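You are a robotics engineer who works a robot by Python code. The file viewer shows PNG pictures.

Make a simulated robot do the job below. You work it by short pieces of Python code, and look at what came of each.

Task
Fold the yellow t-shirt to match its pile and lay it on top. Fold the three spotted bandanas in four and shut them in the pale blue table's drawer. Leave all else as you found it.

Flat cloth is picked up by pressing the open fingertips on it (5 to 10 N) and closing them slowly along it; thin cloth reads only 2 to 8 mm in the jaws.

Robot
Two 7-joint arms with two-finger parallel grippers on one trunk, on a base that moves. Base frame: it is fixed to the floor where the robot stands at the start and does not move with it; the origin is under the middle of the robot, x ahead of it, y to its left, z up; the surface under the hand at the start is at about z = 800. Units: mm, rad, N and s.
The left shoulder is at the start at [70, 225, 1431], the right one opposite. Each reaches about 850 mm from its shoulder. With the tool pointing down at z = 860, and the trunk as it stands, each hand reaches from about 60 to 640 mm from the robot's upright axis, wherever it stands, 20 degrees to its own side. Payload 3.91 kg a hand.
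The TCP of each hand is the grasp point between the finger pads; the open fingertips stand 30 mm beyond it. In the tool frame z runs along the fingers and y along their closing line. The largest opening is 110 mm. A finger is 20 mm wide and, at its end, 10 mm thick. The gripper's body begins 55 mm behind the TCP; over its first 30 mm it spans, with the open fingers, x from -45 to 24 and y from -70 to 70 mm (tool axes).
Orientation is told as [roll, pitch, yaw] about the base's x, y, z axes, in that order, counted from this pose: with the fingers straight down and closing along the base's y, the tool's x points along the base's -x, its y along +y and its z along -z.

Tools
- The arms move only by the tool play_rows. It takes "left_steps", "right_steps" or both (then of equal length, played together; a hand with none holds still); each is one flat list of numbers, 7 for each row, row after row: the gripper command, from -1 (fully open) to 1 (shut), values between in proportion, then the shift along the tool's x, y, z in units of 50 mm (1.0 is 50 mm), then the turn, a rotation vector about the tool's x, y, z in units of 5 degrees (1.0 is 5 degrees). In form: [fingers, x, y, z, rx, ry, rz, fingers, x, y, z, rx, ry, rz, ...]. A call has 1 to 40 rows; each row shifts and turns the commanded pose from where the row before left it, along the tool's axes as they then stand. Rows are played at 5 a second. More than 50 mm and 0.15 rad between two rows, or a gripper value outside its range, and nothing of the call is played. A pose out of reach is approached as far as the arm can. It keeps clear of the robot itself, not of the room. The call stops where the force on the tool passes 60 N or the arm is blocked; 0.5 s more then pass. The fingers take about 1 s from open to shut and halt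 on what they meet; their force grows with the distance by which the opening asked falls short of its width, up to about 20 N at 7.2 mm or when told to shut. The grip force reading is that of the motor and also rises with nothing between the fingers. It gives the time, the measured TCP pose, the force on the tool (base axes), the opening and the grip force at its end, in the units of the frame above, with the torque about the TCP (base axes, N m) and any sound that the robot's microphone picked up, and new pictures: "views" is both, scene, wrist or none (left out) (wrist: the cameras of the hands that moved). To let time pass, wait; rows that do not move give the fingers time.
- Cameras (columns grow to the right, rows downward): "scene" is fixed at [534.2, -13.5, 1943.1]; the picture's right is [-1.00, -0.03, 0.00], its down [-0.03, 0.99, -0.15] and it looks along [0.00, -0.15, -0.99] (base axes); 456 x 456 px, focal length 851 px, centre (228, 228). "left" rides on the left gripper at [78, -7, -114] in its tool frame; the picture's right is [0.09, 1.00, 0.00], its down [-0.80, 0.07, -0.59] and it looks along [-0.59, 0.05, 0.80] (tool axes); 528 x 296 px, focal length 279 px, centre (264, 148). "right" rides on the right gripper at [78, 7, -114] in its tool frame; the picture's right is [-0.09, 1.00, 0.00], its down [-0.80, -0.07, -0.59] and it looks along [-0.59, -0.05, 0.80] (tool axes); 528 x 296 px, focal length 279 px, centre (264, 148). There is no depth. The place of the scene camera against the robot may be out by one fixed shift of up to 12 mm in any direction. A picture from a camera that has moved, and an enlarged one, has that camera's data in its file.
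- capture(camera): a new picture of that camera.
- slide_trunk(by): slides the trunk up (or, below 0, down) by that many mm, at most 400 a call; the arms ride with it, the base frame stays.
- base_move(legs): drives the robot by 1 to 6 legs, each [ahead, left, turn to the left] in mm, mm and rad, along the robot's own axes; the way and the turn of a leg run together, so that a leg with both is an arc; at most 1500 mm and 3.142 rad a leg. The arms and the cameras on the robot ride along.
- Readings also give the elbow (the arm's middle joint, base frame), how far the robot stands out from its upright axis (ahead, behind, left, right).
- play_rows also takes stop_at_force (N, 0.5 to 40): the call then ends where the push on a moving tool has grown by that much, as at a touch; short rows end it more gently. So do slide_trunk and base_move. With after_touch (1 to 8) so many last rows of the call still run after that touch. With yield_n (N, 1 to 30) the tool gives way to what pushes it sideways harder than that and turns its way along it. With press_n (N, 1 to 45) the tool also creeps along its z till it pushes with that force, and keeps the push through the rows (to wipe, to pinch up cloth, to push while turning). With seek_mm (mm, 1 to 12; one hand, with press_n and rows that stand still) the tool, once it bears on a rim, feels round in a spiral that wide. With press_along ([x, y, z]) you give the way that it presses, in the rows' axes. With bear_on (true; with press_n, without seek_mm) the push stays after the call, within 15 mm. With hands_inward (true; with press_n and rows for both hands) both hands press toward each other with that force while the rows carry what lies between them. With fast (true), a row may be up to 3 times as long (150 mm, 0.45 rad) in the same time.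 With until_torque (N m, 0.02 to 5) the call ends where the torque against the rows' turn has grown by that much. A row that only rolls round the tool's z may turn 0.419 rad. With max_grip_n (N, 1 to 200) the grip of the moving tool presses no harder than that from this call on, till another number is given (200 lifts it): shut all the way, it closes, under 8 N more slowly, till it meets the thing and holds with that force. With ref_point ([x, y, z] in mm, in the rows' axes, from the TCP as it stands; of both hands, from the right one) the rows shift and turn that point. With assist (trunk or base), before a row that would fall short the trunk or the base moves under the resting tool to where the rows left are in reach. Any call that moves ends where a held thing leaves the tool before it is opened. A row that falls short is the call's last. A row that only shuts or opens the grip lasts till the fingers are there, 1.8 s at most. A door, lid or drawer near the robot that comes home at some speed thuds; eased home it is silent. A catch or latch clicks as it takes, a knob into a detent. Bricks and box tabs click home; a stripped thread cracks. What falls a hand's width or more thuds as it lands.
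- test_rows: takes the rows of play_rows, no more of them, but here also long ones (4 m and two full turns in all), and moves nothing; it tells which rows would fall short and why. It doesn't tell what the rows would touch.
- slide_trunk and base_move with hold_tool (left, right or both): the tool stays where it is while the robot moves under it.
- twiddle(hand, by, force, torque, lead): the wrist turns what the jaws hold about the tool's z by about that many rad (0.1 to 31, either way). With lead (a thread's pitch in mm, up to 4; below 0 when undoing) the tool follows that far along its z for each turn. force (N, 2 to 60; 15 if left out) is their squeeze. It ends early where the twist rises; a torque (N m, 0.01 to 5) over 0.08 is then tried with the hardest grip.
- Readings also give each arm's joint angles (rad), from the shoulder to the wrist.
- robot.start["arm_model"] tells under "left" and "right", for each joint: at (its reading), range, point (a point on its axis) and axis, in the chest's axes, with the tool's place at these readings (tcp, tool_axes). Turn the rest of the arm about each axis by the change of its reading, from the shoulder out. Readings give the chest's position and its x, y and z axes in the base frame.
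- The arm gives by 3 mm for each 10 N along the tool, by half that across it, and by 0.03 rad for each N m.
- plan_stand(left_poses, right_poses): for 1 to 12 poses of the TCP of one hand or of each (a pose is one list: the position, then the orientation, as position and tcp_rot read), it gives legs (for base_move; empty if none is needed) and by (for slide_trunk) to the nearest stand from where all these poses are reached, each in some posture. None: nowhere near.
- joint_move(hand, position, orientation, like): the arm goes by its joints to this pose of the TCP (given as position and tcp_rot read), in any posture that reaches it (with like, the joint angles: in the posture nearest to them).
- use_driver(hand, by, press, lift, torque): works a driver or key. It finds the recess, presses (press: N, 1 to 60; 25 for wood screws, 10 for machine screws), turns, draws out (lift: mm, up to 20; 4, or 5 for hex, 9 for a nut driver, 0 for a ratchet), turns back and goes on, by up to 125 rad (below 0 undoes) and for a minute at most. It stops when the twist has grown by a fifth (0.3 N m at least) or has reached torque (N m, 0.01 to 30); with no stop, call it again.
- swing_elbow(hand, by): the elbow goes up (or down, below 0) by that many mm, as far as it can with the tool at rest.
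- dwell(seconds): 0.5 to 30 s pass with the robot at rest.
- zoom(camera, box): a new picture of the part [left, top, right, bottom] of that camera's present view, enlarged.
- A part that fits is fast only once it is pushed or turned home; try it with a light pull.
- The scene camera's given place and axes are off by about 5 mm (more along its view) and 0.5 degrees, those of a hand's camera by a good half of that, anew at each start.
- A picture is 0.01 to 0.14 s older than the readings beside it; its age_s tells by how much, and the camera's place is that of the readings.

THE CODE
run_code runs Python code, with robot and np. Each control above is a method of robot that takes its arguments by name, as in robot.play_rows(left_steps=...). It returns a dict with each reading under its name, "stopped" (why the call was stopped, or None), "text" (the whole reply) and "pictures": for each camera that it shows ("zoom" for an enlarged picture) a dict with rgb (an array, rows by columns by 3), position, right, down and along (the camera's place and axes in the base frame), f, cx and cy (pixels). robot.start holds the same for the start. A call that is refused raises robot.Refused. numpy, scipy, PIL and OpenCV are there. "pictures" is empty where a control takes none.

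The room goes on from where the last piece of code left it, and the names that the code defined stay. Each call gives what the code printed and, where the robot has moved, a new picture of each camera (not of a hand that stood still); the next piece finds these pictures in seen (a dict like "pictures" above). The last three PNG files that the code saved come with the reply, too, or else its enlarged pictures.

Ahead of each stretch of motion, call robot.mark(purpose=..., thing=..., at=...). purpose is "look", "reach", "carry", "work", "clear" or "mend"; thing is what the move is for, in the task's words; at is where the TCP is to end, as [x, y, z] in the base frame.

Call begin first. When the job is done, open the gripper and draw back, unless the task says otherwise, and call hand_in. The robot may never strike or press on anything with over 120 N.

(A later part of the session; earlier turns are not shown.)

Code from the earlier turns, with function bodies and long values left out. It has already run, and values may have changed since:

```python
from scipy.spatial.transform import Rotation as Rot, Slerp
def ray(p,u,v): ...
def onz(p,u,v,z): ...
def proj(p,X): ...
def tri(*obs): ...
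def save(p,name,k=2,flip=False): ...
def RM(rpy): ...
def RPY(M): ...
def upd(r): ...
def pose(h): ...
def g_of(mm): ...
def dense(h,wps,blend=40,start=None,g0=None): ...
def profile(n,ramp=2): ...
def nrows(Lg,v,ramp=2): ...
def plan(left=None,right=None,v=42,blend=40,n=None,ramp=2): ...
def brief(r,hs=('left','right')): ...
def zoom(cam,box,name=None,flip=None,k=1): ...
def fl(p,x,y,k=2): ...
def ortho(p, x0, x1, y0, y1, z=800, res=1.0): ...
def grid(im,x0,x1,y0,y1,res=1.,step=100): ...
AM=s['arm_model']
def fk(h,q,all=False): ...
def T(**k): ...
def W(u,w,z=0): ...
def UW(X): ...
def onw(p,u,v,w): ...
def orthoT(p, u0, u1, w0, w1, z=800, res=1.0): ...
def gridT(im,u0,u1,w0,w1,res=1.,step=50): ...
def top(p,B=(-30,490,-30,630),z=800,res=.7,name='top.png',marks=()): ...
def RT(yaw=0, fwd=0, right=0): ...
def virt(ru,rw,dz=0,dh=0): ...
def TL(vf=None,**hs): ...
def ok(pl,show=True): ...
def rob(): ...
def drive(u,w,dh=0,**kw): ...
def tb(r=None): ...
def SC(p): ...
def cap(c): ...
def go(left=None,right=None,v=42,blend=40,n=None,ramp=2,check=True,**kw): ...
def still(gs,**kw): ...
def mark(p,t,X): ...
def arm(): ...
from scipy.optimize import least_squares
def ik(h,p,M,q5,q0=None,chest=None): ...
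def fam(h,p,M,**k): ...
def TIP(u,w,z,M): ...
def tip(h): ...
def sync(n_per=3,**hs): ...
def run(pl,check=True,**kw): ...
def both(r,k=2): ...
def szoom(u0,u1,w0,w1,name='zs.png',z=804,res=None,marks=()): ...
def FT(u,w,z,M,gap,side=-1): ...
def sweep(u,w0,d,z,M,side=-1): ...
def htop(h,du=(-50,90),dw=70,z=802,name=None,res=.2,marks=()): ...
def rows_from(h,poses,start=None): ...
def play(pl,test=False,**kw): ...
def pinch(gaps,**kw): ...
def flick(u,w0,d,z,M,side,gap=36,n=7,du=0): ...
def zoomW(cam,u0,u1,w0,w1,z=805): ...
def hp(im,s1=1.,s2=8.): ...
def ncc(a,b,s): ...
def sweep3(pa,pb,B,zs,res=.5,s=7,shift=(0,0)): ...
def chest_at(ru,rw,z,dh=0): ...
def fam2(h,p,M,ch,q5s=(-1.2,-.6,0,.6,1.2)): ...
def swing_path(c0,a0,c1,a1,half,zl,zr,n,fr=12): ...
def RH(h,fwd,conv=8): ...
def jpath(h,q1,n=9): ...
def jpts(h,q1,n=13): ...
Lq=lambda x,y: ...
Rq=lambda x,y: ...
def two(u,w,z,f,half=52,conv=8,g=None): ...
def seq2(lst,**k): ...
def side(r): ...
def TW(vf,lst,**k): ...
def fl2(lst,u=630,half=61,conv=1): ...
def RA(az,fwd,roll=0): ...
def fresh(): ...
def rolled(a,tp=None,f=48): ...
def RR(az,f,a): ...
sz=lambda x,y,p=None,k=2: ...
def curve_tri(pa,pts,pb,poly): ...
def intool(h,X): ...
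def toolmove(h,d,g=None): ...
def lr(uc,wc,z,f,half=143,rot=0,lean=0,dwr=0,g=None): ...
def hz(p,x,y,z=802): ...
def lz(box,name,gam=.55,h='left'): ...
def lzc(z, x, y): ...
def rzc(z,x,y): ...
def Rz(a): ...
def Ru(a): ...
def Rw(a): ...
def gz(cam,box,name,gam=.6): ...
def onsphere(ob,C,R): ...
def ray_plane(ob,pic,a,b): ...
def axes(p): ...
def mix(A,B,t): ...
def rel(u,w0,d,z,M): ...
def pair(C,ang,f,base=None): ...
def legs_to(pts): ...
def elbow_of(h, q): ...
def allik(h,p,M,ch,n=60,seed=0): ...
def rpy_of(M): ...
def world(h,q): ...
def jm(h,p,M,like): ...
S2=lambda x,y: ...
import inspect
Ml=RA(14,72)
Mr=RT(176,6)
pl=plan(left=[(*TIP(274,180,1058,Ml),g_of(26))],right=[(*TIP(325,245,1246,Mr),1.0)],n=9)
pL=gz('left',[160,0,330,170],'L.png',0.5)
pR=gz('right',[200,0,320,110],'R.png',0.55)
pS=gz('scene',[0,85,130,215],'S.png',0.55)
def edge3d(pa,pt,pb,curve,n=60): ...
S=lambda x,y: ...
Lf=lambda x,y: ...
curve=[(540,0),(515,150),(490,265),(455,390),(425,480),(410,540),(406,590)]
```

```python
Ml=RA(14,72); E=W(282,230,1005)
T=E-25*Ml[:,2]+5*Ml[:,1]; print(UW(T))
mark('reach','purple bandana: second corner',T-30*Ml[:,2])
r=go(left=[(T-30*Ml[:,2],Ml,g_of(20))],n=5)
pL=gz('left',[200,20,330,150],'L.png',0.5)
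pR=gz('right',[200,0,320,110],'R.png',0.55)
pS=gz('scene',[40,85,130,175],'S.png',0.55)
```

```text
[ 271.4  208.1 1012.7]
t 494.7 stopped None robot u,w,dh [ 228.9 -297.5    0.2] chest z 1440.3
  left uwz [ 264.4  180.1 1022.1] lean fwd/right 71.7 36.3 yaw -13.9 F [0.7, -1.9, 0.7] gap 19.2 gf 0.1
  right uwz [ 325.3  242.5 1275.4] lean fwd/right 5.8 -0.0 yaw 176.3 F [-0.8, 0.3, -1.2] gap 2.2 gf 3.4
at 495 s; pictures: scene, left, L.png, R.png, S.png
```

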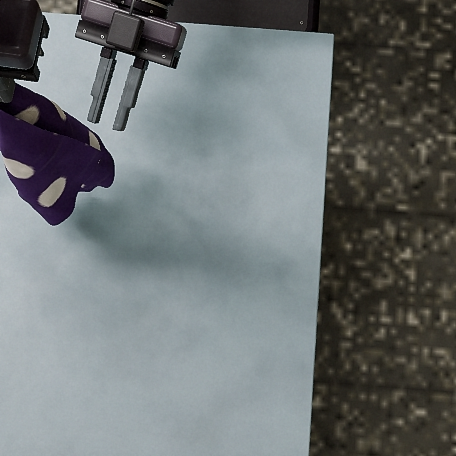

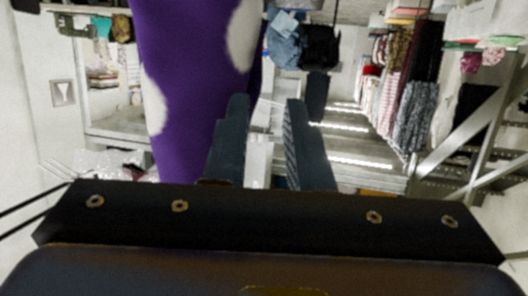

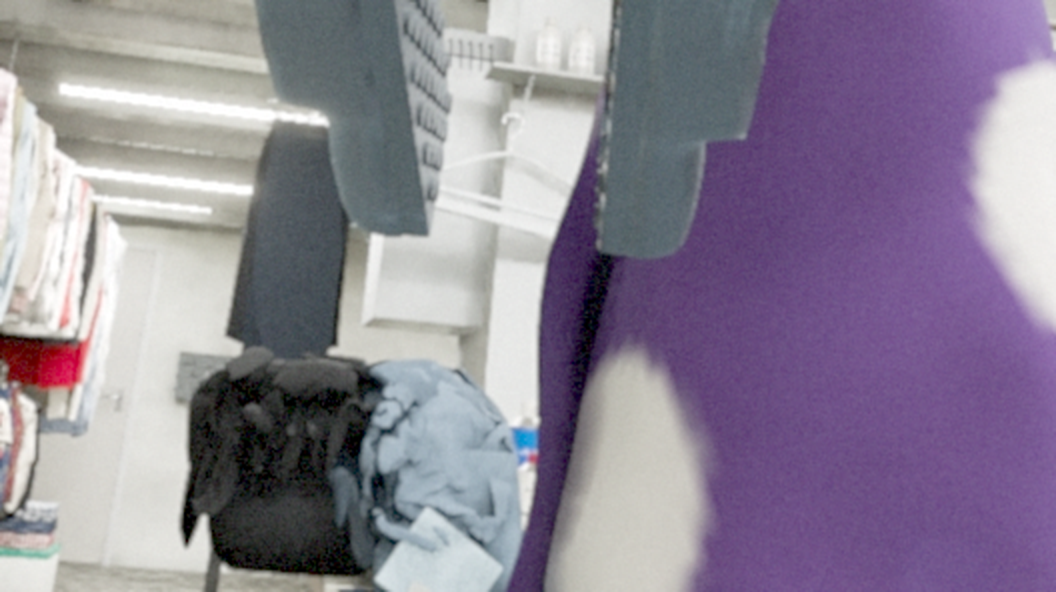

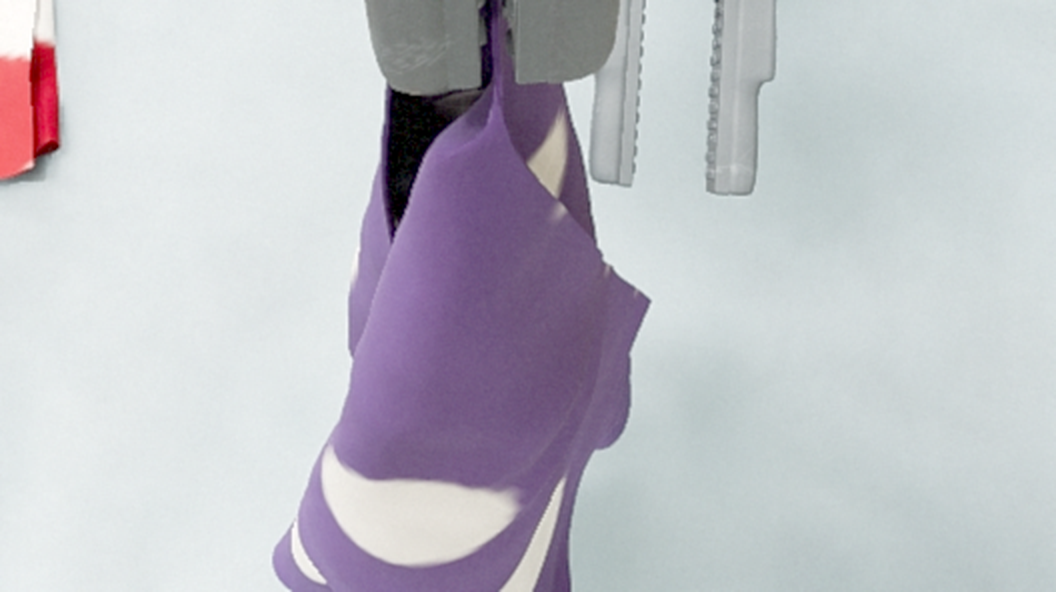

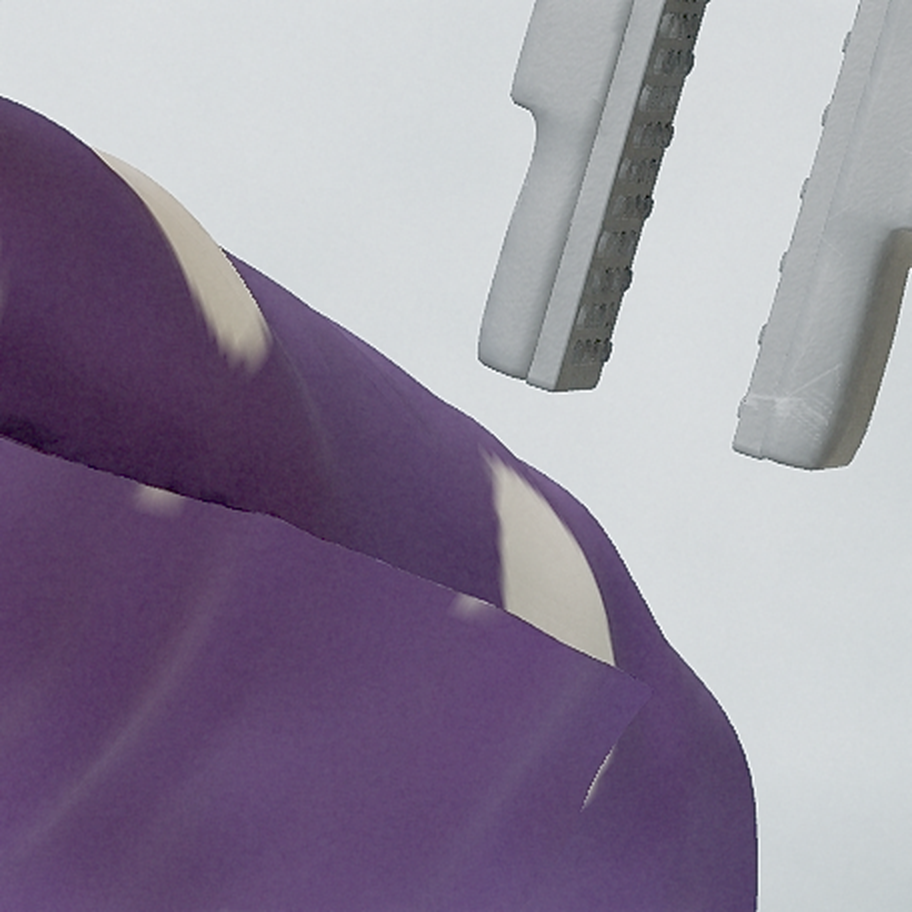

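```python
def ontool(h,obs,zt):
    o,d=ray(*obs); p,M=pose(h); T=p+30*M[:,2]; s=((T+zt*M[:,2]-o)@M[:,2])/(d@M[:,2]); return intool(h,o+s*d)
for nm,pts in [('edge',[(598,110),(572,195),(552,255),(540,320),(538,400),(530,520),(512,585)]),('body',[(612,270),(592,350),(570,430),(548,550)])]:
    for q in pts: print(nm,q,ontool('left',fl(pL,*q),25).round(1),ontool('left',fl(pL,*q),35).round(1))
print('finger',ontool('left',fl(pL,600,252),0).round(1),ontool('left',fl(pL,685,245),0).round(1),ontool('left',fl(pL,428,234),0).round(1))
curve=[(598,110),(572,195),(552,255),(540,320),(538,400),(530,520),(512,585)]
for pt in [(470,594),(560,640),(651,690)]:
    X,e,q=edge3d(S,pt,Lf,curve); print(pt,UW(X).round(1),round(e,1),q.round(),intool('left',X).round(1))
```

```text
edge (598, 110) [-27.7  -7.8  25. ] [-34.   -7.8  35. ]
edge (572, 195) [-12.4  -4.8  25. ] [-17.8  -4.6  35. ]
edge (552, 255) [-2.4 -2.5 25. ] [-7.2 -2.3 35. ]
edge (540, 320) [ 7.7 -1.7 25. ] [ 3.5 -1.4 35. ]
edge (538, 400) [19.1 -2.4 25. ] [15.5 -2.1 35. ]
edge (530, 520) [34.7 -2.7 25. ] [32.1 -2.4 35. ]
edge (512, 585) [42.6 -1.1 25. ] [40.4 -0.8 35. ]
body (612, 270) [ -0.8 -11.3  25. ] [ -5.5 -11.6  35. ]
body (592, 350) [11.4 -9.2 25. ] [ 7.4 -9.4 35. ]
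body (570, 430) [22.7 -7.  25. ] [19.4 -7.  35. ]
body (548, 550) [38.1 -5.3 25. ] [35.7 -5.2 35. ]
finger [ 8.6 -9.   0. ] [  6.7 -19.5  -0. ] [ 8.1 12.5  0. ]
(470, 594) [ 286.   233.7 1030.9] 0.6 [598. 110.] [-25.8  -8.3  21.7]
(560, 640) [ 280.2  232.7 1009.3] 0.0 [555. 245.] [-4.6 -2.9 26.1]
(651, 690) [277.  227.4 965. ] 0.0 [515. 575.] [39.4 -1.1 34. ]
at 495 s; pictures: none, as the robot has not moved
```

```python
p,M=pose('left')
M2=RA(8,72)
T0=p+30*M[:,2]
T1=T0+M@np.array([1,2.8,14]); T2=T0+M@np.array([1,3.0,28]); T3=T0+M@np.array([1,3.0,43])
mark('reach','purple bandana: second corner',T3-30*M2[:,2])
pl=sync(2,left=[(T1-30*mix(M,M2,.5)[:,2],mix(M,M2,.5)),(T2-30*M2[:,2],M2),(T3-30*M2[:,2],M2)])
r=run(pl)
pL=gz('left',[200,0,330,150],'L.png',0.5)
pR=gz('right',[200,0,320,110],'R.png',0.55)
pS=gz('scene',[40,85,130,175],'S.png',0.55)
```

```text
t 496.7 stopped None robot u,w,dh [ 228.9 -297.5    0.2] chest z 1440.3
  left uwz [ 273.6  219.7 1008.5] lean fwd/right 71.9 24.2 yaw -8.5 F [0.7, -2.7, -1.0] gap 19.2 gf 0.0
  right uwz [ 325.5  242.4 1275.4] lean fwd/right 5.8 -0.0 yaw 176.3 F [-0.8, 0.1, -1.0] gap 2.2 gf 3.1
left q [0.57, 0.21, -1.7, 1.33, 1.05, -0.7, 0.72] elbow(chest) [ 224.4  268.4 -250.5]
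right q [2.18, 0.34, -2.13, 1.59, -1.19, 0.47, -0.3] elbow(chest) [ 305.2 -308.3  159.1]
at 497 s; pictures: scene, left, L.png, R.png, S.png
```

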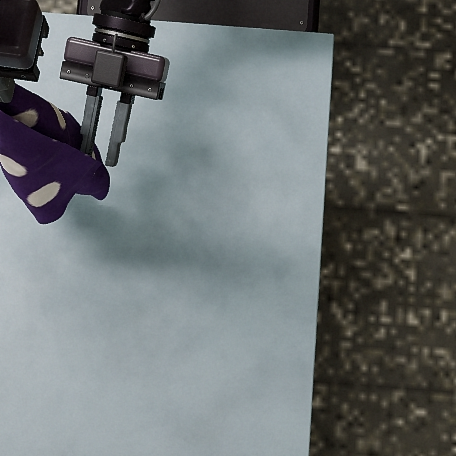

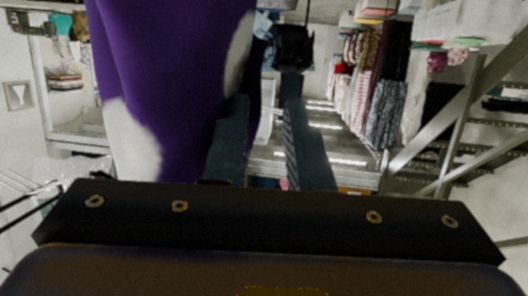

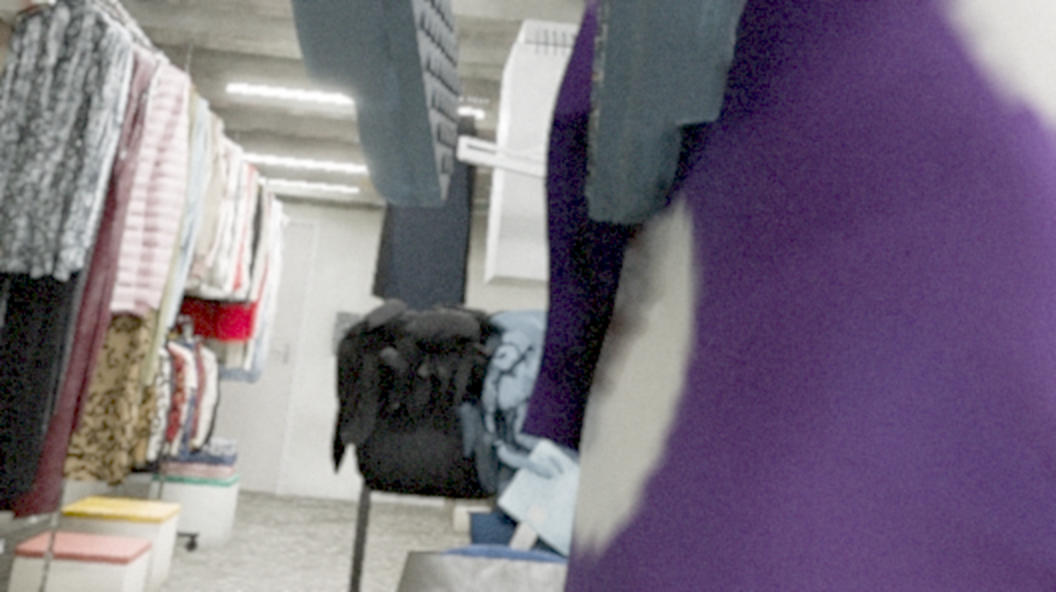

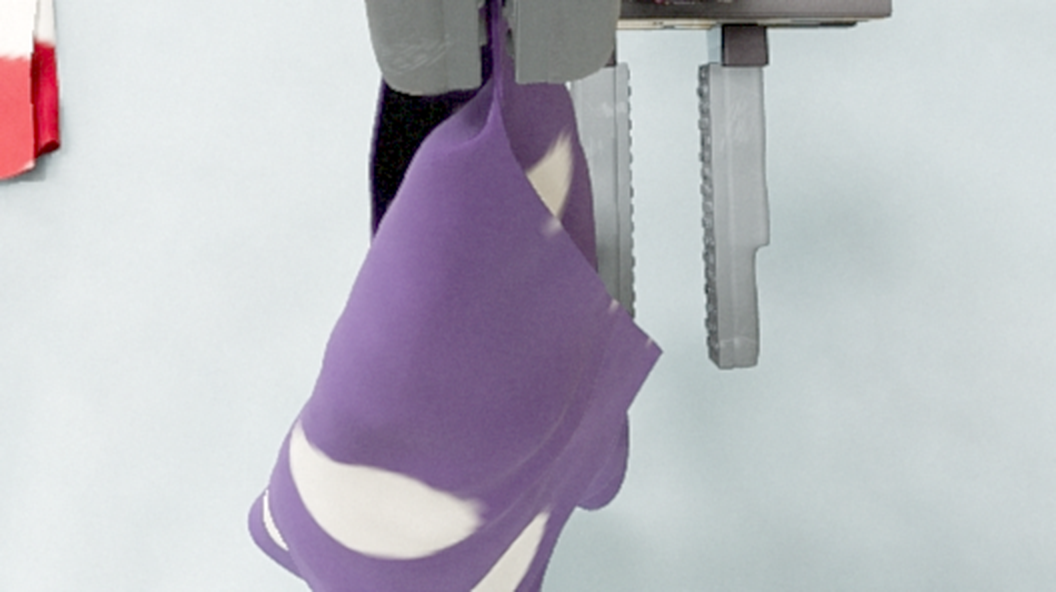

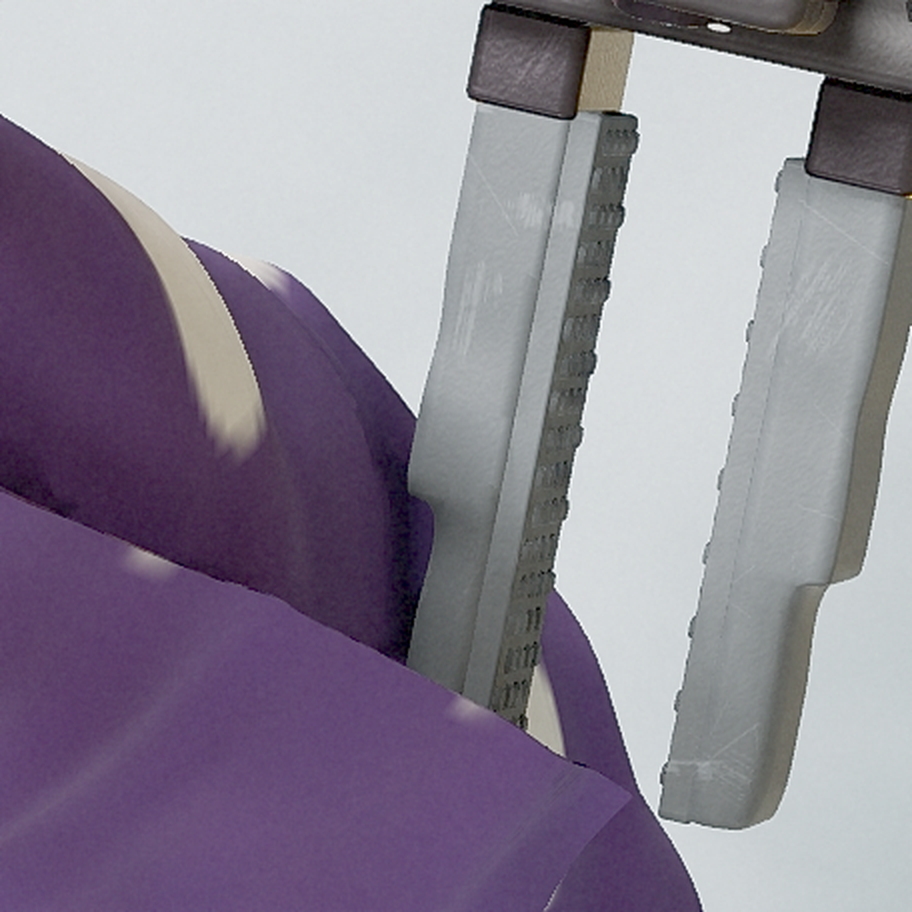

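```python
X,e=tri(S(630,797),fl(pL,525,430),fl(pR,662,351)); print(UW(X).round(1),np.round(e,1),intool('left',X).round(1))
X,e=tri(S(630,797),fl(pL,525,430)); print(UW(X).round(1),np.round(e,1),intool('left',X).round(1))
X,e=tri(fl(pL,525,430),fl(pR,662,351)); print(UW(X).round(1),np.round(e,1),intool('left',X).round(1))
curve=[(585,10),(555,80),(546,180),(549,290),(540,370),(525,430)]
for pt in [(468,697),(565,757)]:
    X,e,q=edge3d(S,pt,Lf,curve); print(pt,UW(X).round(1),round(e,1),q.round(),intool('left',X).round(1))
print('fingertip check', [ontool('left',S(*q),0).round(1) for q in [(662,815),(740,828)]])
```

```text
[277.8 238.3 962.5] [1.6 0.7 1.9] [37.9 -1.5  2.2]
[278.6 239.6 962.2] [0.1 0.1] [37.8 -2.1  3.7]
[277.4 236.8 962.5] [1. 1.] [38.4 -1.2  0.7]
(468, 697) [ 285.1  243.6 1022.6] 2.1 [585.  10.] [-21.2  -7.8 -10.3]
(565, 757) [ 279.4  244.4 1002.6] 0.0 [550. 134.] [-2.1 -2.1 -4.1]
fingertip check [array([-0.6,  9.5,  0. ]), array([ 3.6, 17.7,  0. ])]
at 497 s; pictures: none, as the robot has not moved
```

```python
p,M=pose('left'); T0=p+30*M[:,2]
M2=RA(24,72); C=W(278,238.5,962.4)
T3=C+M2@np.array([-11,2,21]); print(UW(T3),intool('left',T3))
T1=T0+(T3-T0)*.5
mark('reach','purple bandana: second corner',T3-30*M2[:,2])
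Mm=mix(M,M2,.6)
pl=sync(2.5,left=[(T1-30*Mm[:,2],Mm),(T3-30*M2[:,2],M2)])
r=run(pl)
pL=gz('left',[200,0,330,150],'L.png',0.5)
pR=gz('right',[200,0,320,110],'R.png',0.55)
pS=gz('scene',[40,105,130,195],'S.png',0.55)
```

```text
[285.7 260.7 966.4] [27.1 -6.  23.2]
t 498.7 stopped None robot u,w,dh [ 228.9 -297.5    0.2] chest z 1439.4
  left uwz [273.5 234.6 975.7] lean fwd/right 70.5 50.9 yaw -23.4 F [1.7, -3.1, -0.2] gap 19.2 gf 0.0
  right uwz [ 325.1  242.6 1275.4] lean fwd/right 5.8 -0.0 yaw 176.3 F [-0.8, 0.9, -0.8] gap 2.2 gf 3.2
left q [0.63, 0.32, -1.73, 1.3, 0.74, -0.46, 0.93] elbow(chest) [ 234.4  301.7 -235.5]
right q [2.18, 0.34, -2.13, 1.59, -1.19, 0.47, -0.3] elbow(chest) [ 304.8 -308.6  160. ]
at 499 s; pictures: scene, left, L.png, R.png, S.png
```

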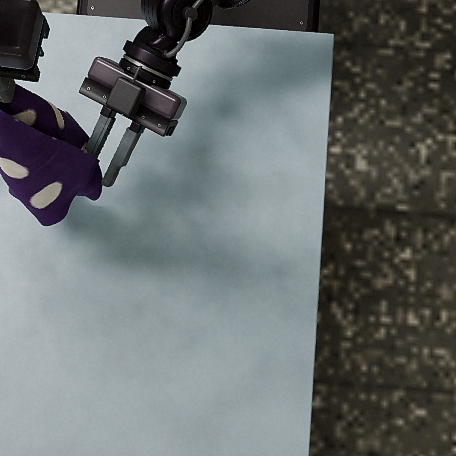

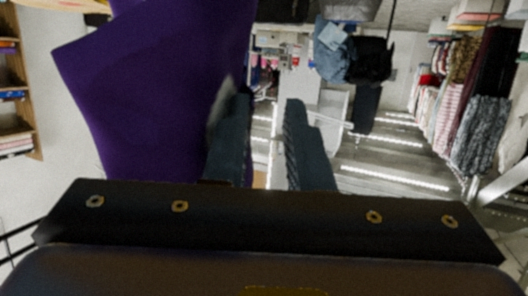

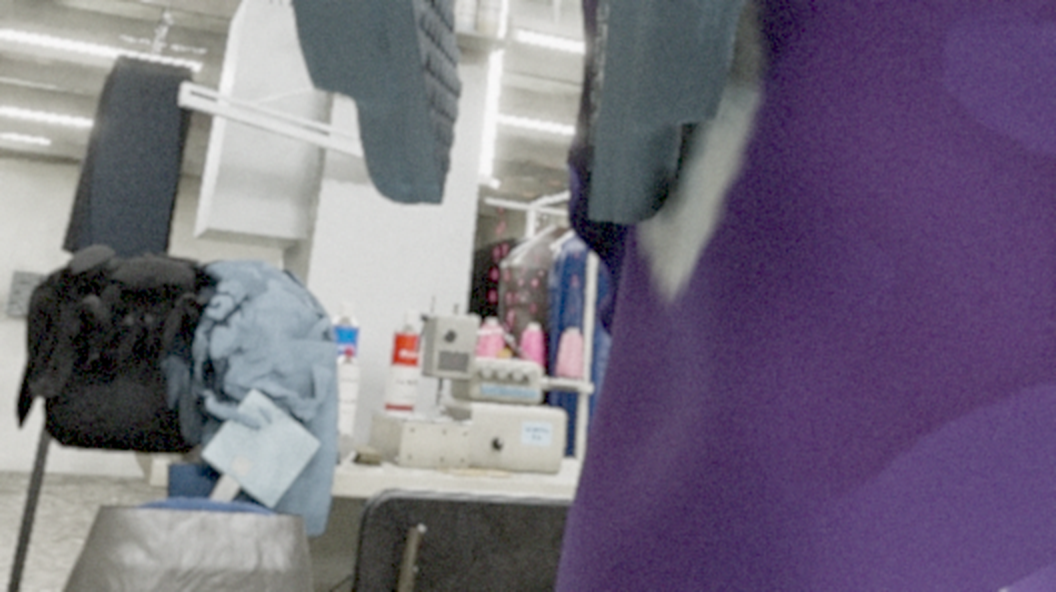

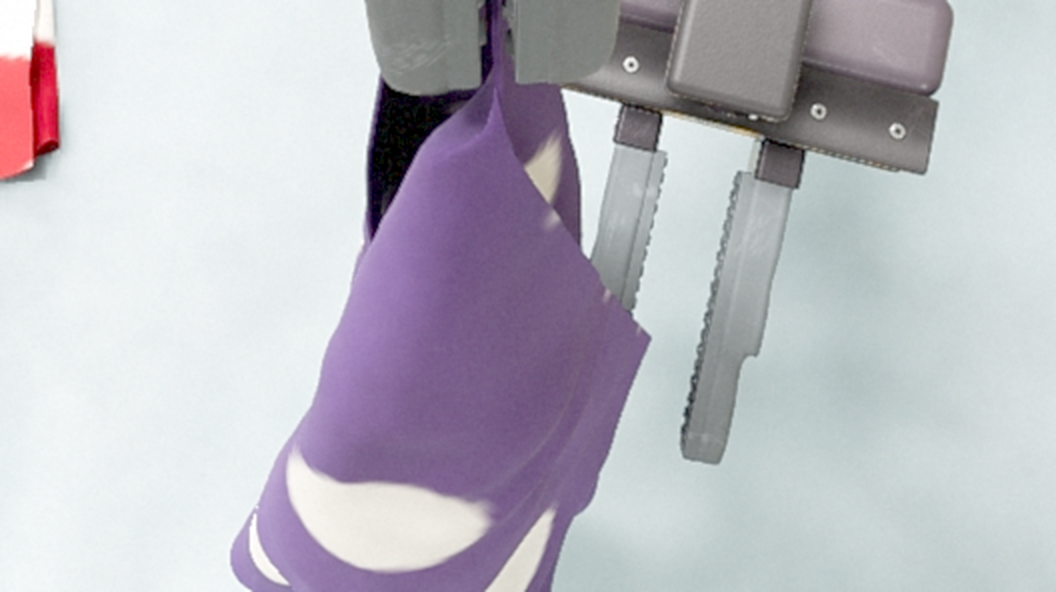

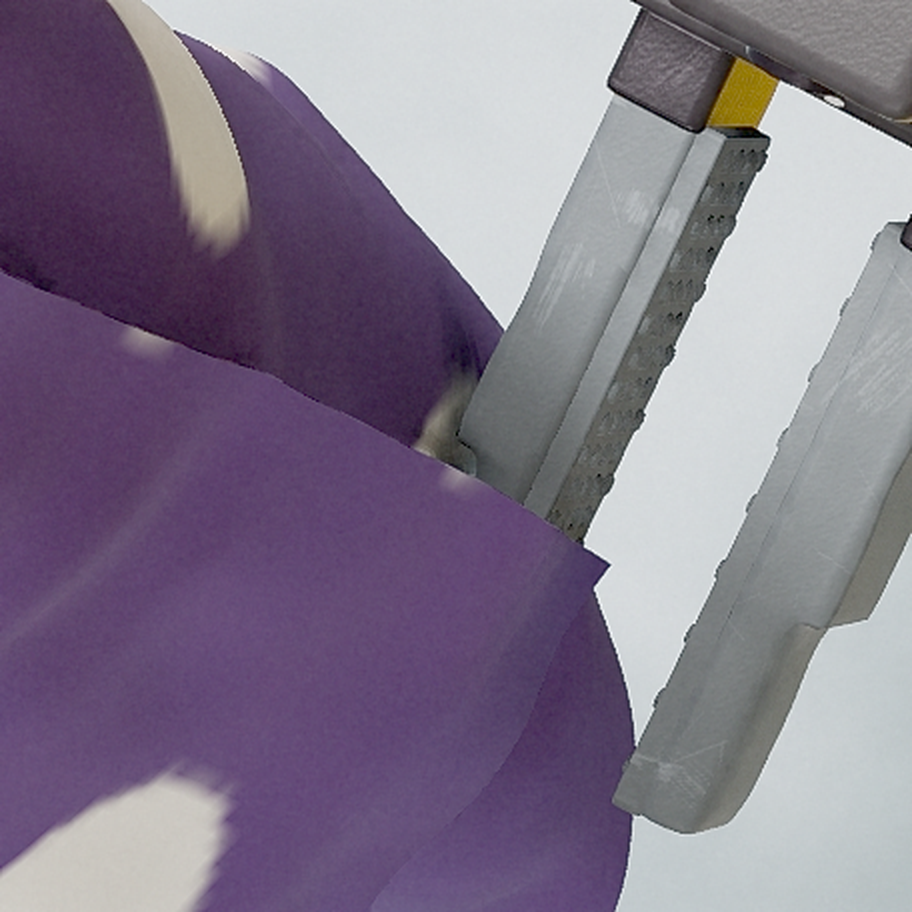

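```python
X,e=tri(S(610,566),fl(pL,568,163),fl(pR,651,337)); print(UW(X).round(1),np.round(e,1),intool('left',X).round(1))
X,e=tri(S(610,566),fl(pR,651,337)); print(UW(X).round(1),np.round(e,1),intool('left',X).round(1))
for nm,ob in [('S',S(610,566)),('R',fl(pR,651,337)),('L',fl(pL,568,163))]:
    print(nm,[ontool('left',ob,z).round(1) for z in (-25,-20,-15)])
pL=gz('left',[235,70,285,130],'L.png',0.4)
```

```text
[279.8 234.8 962. ] [2.2 0.4 2.3] [ 12.2  -5.7 -23.3]
[279.7 236.2 969.8] [1.9 1.9] [  4.4  -5.1 -24.5]
S [array([ -8.7,  -1.4, -25. ]), array([ 18.5,  -8.1, -20. ]), array([ 45.7, -14.9, -15. ])]
R [array([ 17.2,  -4.9, -25. ]), array([ 65. ,  -2.3, -20. ]), array([112.7,   0.3, -15. ])]
L [array([ 13.6,  -5.6, -25. ]), array([ 10.9,  -5.5, -20. ]), array([  8.2,  -5.5, -15. ])]
at 499 s; pictures: L.png
```

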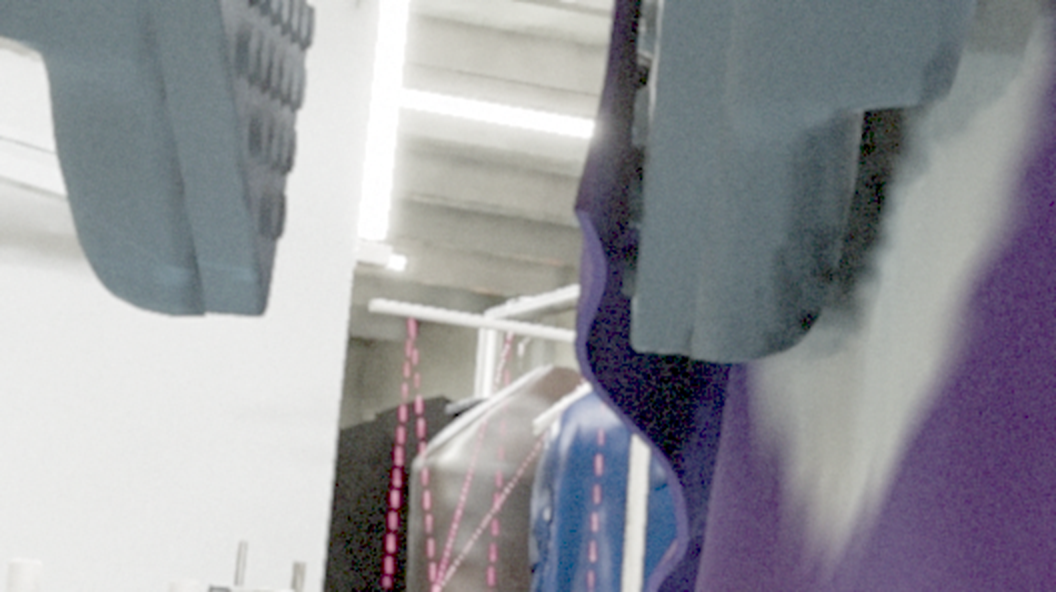

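```python
mark('reach','purple bandana: second corner',pose('left')[0])
r=still({'left':[1.0,1.0]})
pL=gz('left',[200,0,330,150],'L.png',0.5)
pR=gz('right',[200,0,320,110],'R.png',0.55)
```

```text
t 499.7 stopped None robot u,w,dh [ 228.9 -297.5    0.2] chest z 1439.4
  left uwz [273.9 234.7 975.9] lean fwd/right 70.4 50.7 yaw -23.4 F [1.7, -3.4, -0.3] gap 1.9 gf 19.9
  right uwz [ 325.3  242.4 1275.4] lean fwd/right 5.8 -0.0 yaw 176.3 F [-0.8, 0.8, -0.7] gap 2.2 gf 2.6
at 500 s; pictures: scene, left, L.png, R.png
```

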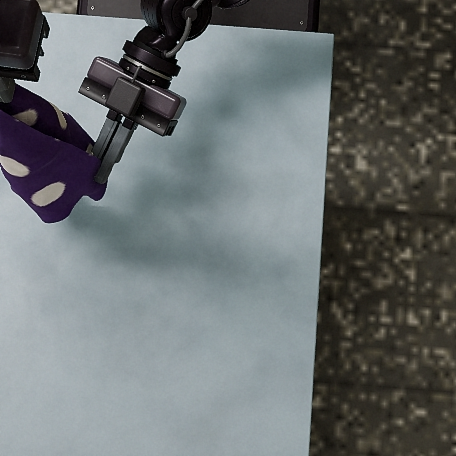

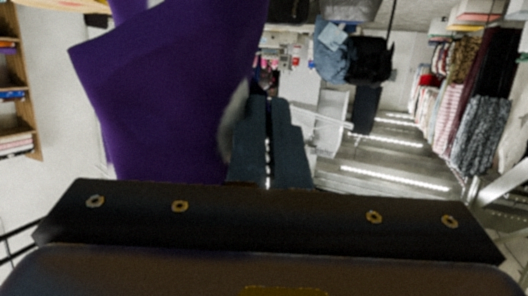

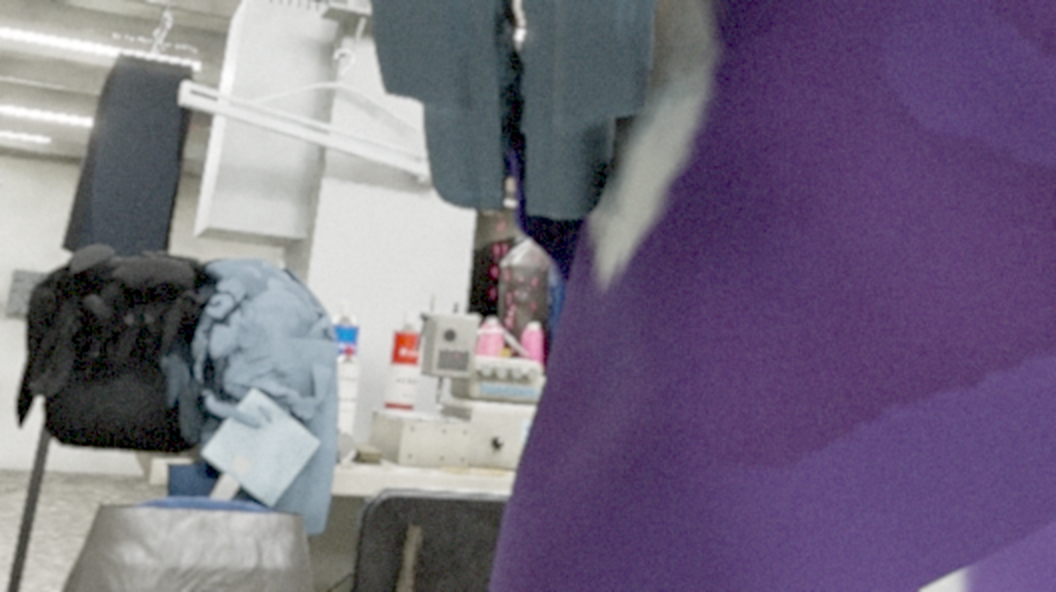

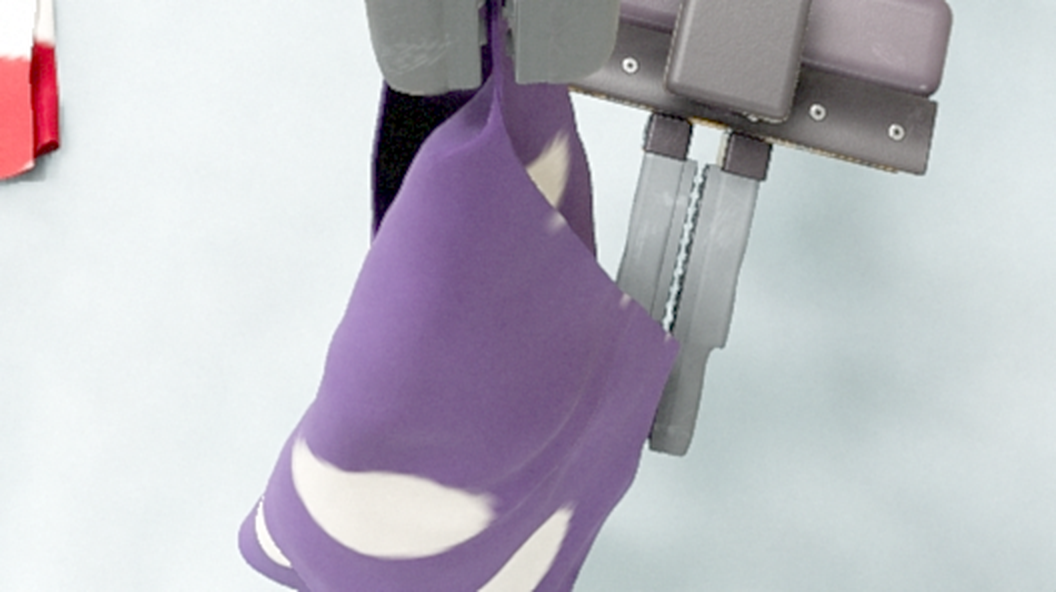

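```python
print(np.round(AM['right']['range'],2).tolist())
for nm,(ru,rw,cz),(u,w,z,f) in [('hold',(229,-297,1440),(372,200,1150,10)),('edge',(229,-510,1337),(372,-42,880,8)),('far',(229,-275,1337),(372,325,870,22)),('f1',(229,-275,1337),(372,170,915,37)),('end',(229,-275,1337),(372,65,820,44))]:
    p,M=TIP(u,w,z,RT(270,f))
    o=allik('right',p,M,chest_at(ru,rw,cz),n=40)
    print(nm,len(o))
    for q in o[::max(1,len(o)//7)]: print('   ',q.round(2),elbow_of('right',q).round())
```

```text
[[-1.15, 2.97], [-0.4, 2.57], [-2.57, 2.57], [0.03, 2.51], [-1.47, 1.47], [-2.01, 2.01], [-3.0, 3.0]]
hold 10
    [ 1.6  0.7 -1.6  1.8 -1.5 -0.1 -2. ] [ 311. -396.   10.]
    [ 1.6  0.7 -1.6  1.8 -1.5 -0.1 -2. ] [ 311. -396.   12.]
    [ 1.6  0.7 -1.6  1.8 -1.4 -0.1 -2. ] [ 311. -396.   13.]
    [ 1.6  0.7 -1.6  1.8 -1.4 -0.1 -2. ] [ 311. -396.   14.]
    [-1.1  2.5  1.   1.9 -1.1  0.1 -1.9] [ 306. -375.   98.]
    [-1.1  2.6  1.   1.9 -1.1  0.1 -1.9] [ 305. -374.  101.]
    [-1.1  2.6  1.   1.9 -1.1  0.1 -1.9] [ 305. -372.  104.]
    [-1.1  2.6  1.   1.9 -1.1  0.1 -1.9] [ 304. -372.  105.]
    [-1.1  2.6  1.   1.9 -1.1  0.1 -1.9] [ 304. -372.  106.]
    [ 2.2  0.5 -2.4  1.9 -0.9  0.2 -1.8] [ 299. -347.  144.]
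edge 15
    [ 0.  -0.  -0.1  1.8 -0.5 -1.7  2.2] [  92. -211. -299.]
    [ 0.1 -0.2  0.1  1.6 -1.3 -1.8  2.7] [ 124. -175. -290.]
    [ 0.2 -0.2  0.2  1.6 -1.4 -1.8  2.8] [ 132. -164. -286.]
    [ 0.2 -0.2  0.2  1.6 -1.5 -1.8  2.8] [ 134. -161. -285.]
    [ 0.8  0.6 -1.1  1.6 -1.5 -0.7 -2.4] [ 257. -379. -171.]
    [ 0.9  0.6 -1.2  1.6 -1.4 -0.7 -2.3] [ 265. -383. -157.]
    [ 1.2  0.7 -1.6  1.7 -1.2 -0.4 -2.2] [ 296. -391.  -94.]
    [ 1.6  0.5 -2.3  1.7 -0.9 -0.1 -1.9] [ 337. -351.   11.]
far 13
    [ 0.3  0.1 -0.3  1.4 -0.3 -1.3  2.1] [ 171. -248. -280.]
    [ 0.4  0.2 -0.4  1.4 -0.7 -1.2  2.6] [ 195. -282. -264.]
    [ 0.3 -0.3 -0.   1.3  0.9 -1.1  0.8] [ 174. -129. -263.]
    [ 0.4  0.2 -0.4  1.4 -0.7 -1.2  2.6] [ 198. -285. -262.]
    [ 0.4  0.2 -0.4  1.4 -0.7 -1.2  2.7] [ 200. -288. -260.]
    [ 0.3 -0.4  0.   1.3  0.9 -1.1  0.7] [ 178. -116. -257.]
    [ 0.5  0.3 -0.5  1.3 -0.8 -1.2  2.8] [ 211. -300. -251.]
    [ 0.5  0.3 -0.6  1.3 -0.9 -1.1  3. ] [ 228. -315. -234.]
    [ 0.8  0.5 -1.   1.3 -1.  -0.8 -2.9] [ 272. -352. -176.]
    [ 1.   0.5 -1.3  1.3 -1.  -0.6 -2.7] [ 294. -360. -138.]
    [ 1.1  0.5 -1.4  1.3 -1.  -0.6 -2.6] [ 302. -361. -123.]
    [ 1.6  0.3 -2.4  1.4 -0.6 -0.1 -2. ] [ 356. -300.    7.]
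    [ 1.7  0.2 -2.5  1.4 -0.5 -0.1 -1.9] [ 359. -284.   21.]
f1 20
    [-0.3  0.2 -0.5  2.1  0.6 -1.1  1.5] [ -11. -279. -285.]
    [-0.3  0.4 -0.6  2.1  0.5 -1.1  1.7] [   9. -327. -276.]
    [-0.2  0.5 -0.6  2.1  0.4 -1.2  2. ] [  31. -365. -262.]
    [ 3.   2.6  2.5  2.1  0.3 -1.2  2.1] [  37. -377. -256.]
    [ 3.   2.6  2.5  2.1  0.3 -1.2  2.1] [  37. -377. -256.]
    [-0.1  0.7 -0.7  2.1  0.2 -1.2  2.4] [  62. -405. -239.]
    [ 0.2  0.9 -1.   2.1 -0.2 -1.2  3. ] [ 126. -447. -191.]
    [ 0.5  0.9 -1.2  2.1 -0.4 -1.1 -3. ] [ 167. -457. -159.]
    [ 0.7  1.  -1.4  2.1 -0.5 -1.1 -2.8] [ 189. -458. -141.]
    [ 1.4  0.8 -2.1  2.1 -0.7 -1.  -2.2] [ 282. -426.  -46.]
end 7
    [-0.7  0.2 -0.5  2.   0.5 -0.5  1.6] [-118. -278. -231.]
    [ 3.   2.4  1.9  2.   0.9 -0.7  2.1] [  33. -413. -230.]
    [-0.8 -0.1 -0.3  2.   0.3 -0.4  1.4] [-141. -197. -216.]
    [ 0.2  0.8 -1.6  2.   1.1 -0.8  2.2] [ 103. -428. -216.]
    [-0.9 -0.2 -0.1  2.   0.1 -0.4  1.2] [-141. -145. -203.]
    [-0.9 -0.4 -0.1  2.   0.1 -0.4  1.2] [-136. -115. -194.]
    [-0.9 -0.4 -0.1  2.   0.1 -0.4  1.2] [-135. -110. -193.]
at 500 s; pictures: none, as the robot has not moved
```

```python
def negfam(h,p,M,ch,q0=(1.2,.6,-1.6,1.6,-1,-.5,-2.3)):
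    C,c=ch; pc=C.T@(np.array(p)-c); Mc=C.T@M; rg=np.array(AM[h]['range']).copy(); rg[6,1]=0
    out=[]
    for q7 in (-2.0,-2.3,-2.6,-2.9):
        def res(q):
            a,b=fk(h,q); return np.r_[a-pc,200*Rot.from_matrix(b@Mc.T).as_rotvec(),200*(q[6]-q7)]
        o=least_squares(res,np.array(q0),bounds=(rg[:,0],rg[:,1]),max_nfev=60)
        if np.linalg.norm(o.fun)<1.5: out.append(o.x)
    return out
for rw in (-275,-350,-430):
  for cz in (1337,1420):
    for f in (25,35,44):
        p,M=TIP(372,65,820,RT(270,f)); o=negfam('right',p,M,chest_at(229,rw,cz))
        print(rw,cz,f,[q.round(1).tolist() for q in o][:2])
```

```text
-275 1337 25 [[1.3, 0.6, -2.4, 2.1, -0.5, -1.0, -2.0], [1.1, 0.8, -2.1, 2.1, -0.5, -1.0, -2.3]]
-275 1337 35 [[1.3, 0.6, -2.6, 2.1, -0.1, -1.2, -2.3], [1.2, 0.7, -2.5, 2.1, 0.1, -1.2, -2.6]]
-275 1337 44 []
-275 1420 25 [[1.2, 0.4, -2.6, 1.8, -0.3, -0.9, -2.0], [1.1, 0.6, -2.4, 1.8, -0.2, -0.9, -2.3]]
-275 1420 35 [[1.0, 0.5, -2.5, 1.8, 0.3, -1.1, -2.6], [0.9, 0.6, -2.3, 1.8, 0.4, -1.1, -2.9]]
-275 1420 44 []
-350 1337 25 [[1.4, 0.5, -2.4, 1.9, -0.6, -0.8, -2.0], [1.1, 0.7, -2.0, 1.9, -0.6, -0.9, -2.3]]
-350 1337 35 [[1.5, 0.5, -2.5, 1.9, -0.3, -1.0, -2.0], [1.3, 0.6, -2.4, 1.9, -0.3, -1.0, -2.3]]
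-350 1337 44 [[1.3, 0.6, -2.5, 1.9, 0.3, -1.2, -2.6], [1.1, 0.7, -2.4, 1.9, 0.4, -1.1, -2.9]]
-350 1420 25 [[1.3, 0.4, -2.5, 1.6, -0.3, -0.7, -2.0], [1.1, 0.5, -2.3, 1.6, -0.4, -0.8, -2.3]]
-350 1420 35 [[1.2, 0.4, -2.5, 1.6, -0.1, -0.9, -2.3], [1.0, 0.6, -2.3, 1.6, 0.0, -0.9, -2.6]]
-350 1420 44 [[1.1, 0.4, -2.5, 1.6, 0.4, -1.1, -2.6], [0.9, 0.5, -2.4, 1.6, 0.5, -1.0, -2.9]]
-430 1337 25 [[1.5, 0.4, -2.4, 1.7, -0.5, -0.5, -2.0], [1.2, 0.6, -2.0, 1.7, -0.7, -0.7, -2.3]]
-430 1337 35 [[1.5, 0.4, -2.5, 1.7, -0.4, -0.8, -2.0], [1.3, 0.6, -2.2, 1.7, -0.4, -0.8, -2.3]]
-430 1337 44 [[1.4, 0.5, -2.5, 1.7, -0.1, -1.0, -2.3], [1.2, 0.6, -2.3, 1.7, 0.0, -1.0, -2.6]]
-430 1420 25 [[1.3, 0.3, -2.5, 1.4, -0.4, -0.5, -2.0], [1.2, 0.5, -2.2, 1.4, -0.4, -0.6, -2.3]]
-430 1420 35 [[1.2, 0.4, -2.4, 1.4, -0.2, -0.8, -2.3], [1.0, 0.5, -2.1, 1.4, -0.1, -0.8, -2.6]]
-430 1420 44 [[1.2, 0.3, -2.5, 1.4, 0.0, -0.9, -2.3], [1.0, 0.5, -2.3, 1.4, 0.2, -0.9, -2.6]]
at 500 s; pictures: none, as the robot has not moved
```

```python
pl0,Ml0=pose('left'); pr0,Mr0=pose('right')
TLf=np.array([86,171,1165.]); TRf=np.array([372,171,1165.])
tl0=tip('left'); tr0=tip('right')
Mlf=RT(-90,10); 
Ls=[];Rs=[]
v0=tr0-tl0; L0=np.linalg.norm(v0); print(L0)
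ang0=np.arctan2(v0[2],v0[0])
for t in (.2,.4,.6,.8,1):
    a=ang0*(1-t); L=L0*(1-t)+286*t-10*np.sin(np.pi*t)
    dw=v0[1]*(1-t); Lh=np.sqrt(L*L-dw*dw)
    v=np.array([Lh*np.cos(a),dw,Lh*np.sin(a)])
    tr=tr0+(TRf-tr0)*np.array([t,t,t**2]); tl=tr-v
    Ml=mix(Ml0,Mlf,t); Mr=RT(176+94*min(1,t*1.25),6+4*t)
    print(tl.round(),tr.round(),'edge vs -x %.0f'%np.degrees(np.arccos(-Ml[:,0]@(W(*tr)-W(*tl))/L)))
    Ls.append(TIP(*tl,Ml)); Rs.append(TIP(*tr,Mr))
pl=sync(3.4,left=Ls,right=Rs); ok(pl)
```

```text
282.2384050481706
[220. 243. 990.] [ 335.  231. 1242.] edge vs -x 23
[ 165.  225. 1025.] [ 344.  216. 1233.] edge vs -x 22
[ 122.  207. 1068.] [ 353.  201. 1217.] edge vs -x 18
[  95.  189. 1115.] [ 363.  186. 1194.] edge vs -x 10
code214:14: RuntimeWarning: invalid value encountered in arccos
  print(tl.round(),tr.round(),'edge vs -x %.0f'%np.degrees(np.arccos(-Ml[:,0]@(W(*tr)-W(*tl))/L)))
[  86.  171. 1165.] [ 372.  171. 1165.] edge vs -x nan
    19 rows: every row is in reach
at 502 s; pictures: scene
```

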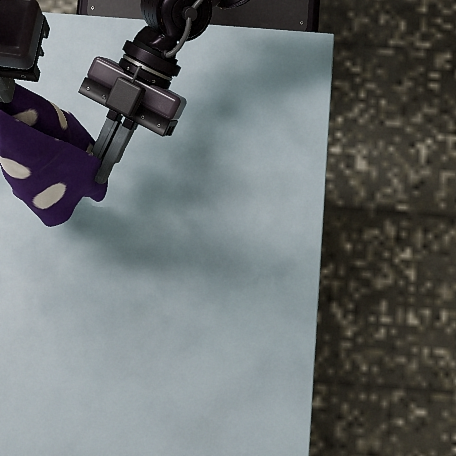

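```python
Ls=[];Rs=[]
TRf=np.array([370,171,1160.])
for t in (.2,.4,.6,.8,1):
    a=ang0*(1-t); L=L0*(1-t)+282*t-10*np.sin(np.pi*t)
    dw=v0[1]*(1-t); Lh=np.sqrt(L*L-dw*dw)
    v=np.array([Lh*np.cos(a),dw,Lh*np.sin(a)])
    tr=tr0+(TRf-tr0)*np.array([t,t,t**2]); tl=tr-v
    Ml=mix(Ml0,Mlf,t); Mr=RT(176+94*min(1,t*1.25),6+4*t)
    Ls.append(TIP(*tl,Ml)); Rs.append(TIP(*tr,Mr))
pl=sync(3.4,left=Ls,right=Rs)
mark('work','purple bandana: spread it between the hands',Ls[-1][0])
r=run(pl,views='both'); both(r)
pS=gz('scene',[0,0,300,300],'S.png',0.7)
```

```text
t 505.7 stopped None robot u,w,dh [ 228.9 -297.5    0.2] chest z 1439.7
  left uwz [  88.   165.8 1188.9] lean fwd/right 9.8 -0.3 yaw -90.1 F [0.5, 0.3, -0.1] gap 1.9 gf 20.3
  right uwz [ 369.3  165.9 1189.5] lean fwd/right 10.0 -0.1 yaw -90.2 F [-0.6, 1.4, -0.3] gap 2.4 gf 3.5
left q [1.72, 0.7, -1.71, 1.96, -1.44, -0.08, 1.25] elbow(chest) [303.9 404.1  35.5]
right q [2.18, 0.56, -2.26, 2.03, -1.02, 0.13, -1.75] elbow(chest) [ 286.8 -369.5  140.6]
at 507 s; pictures: scene, right, left, l.png, r.png, S.png
```

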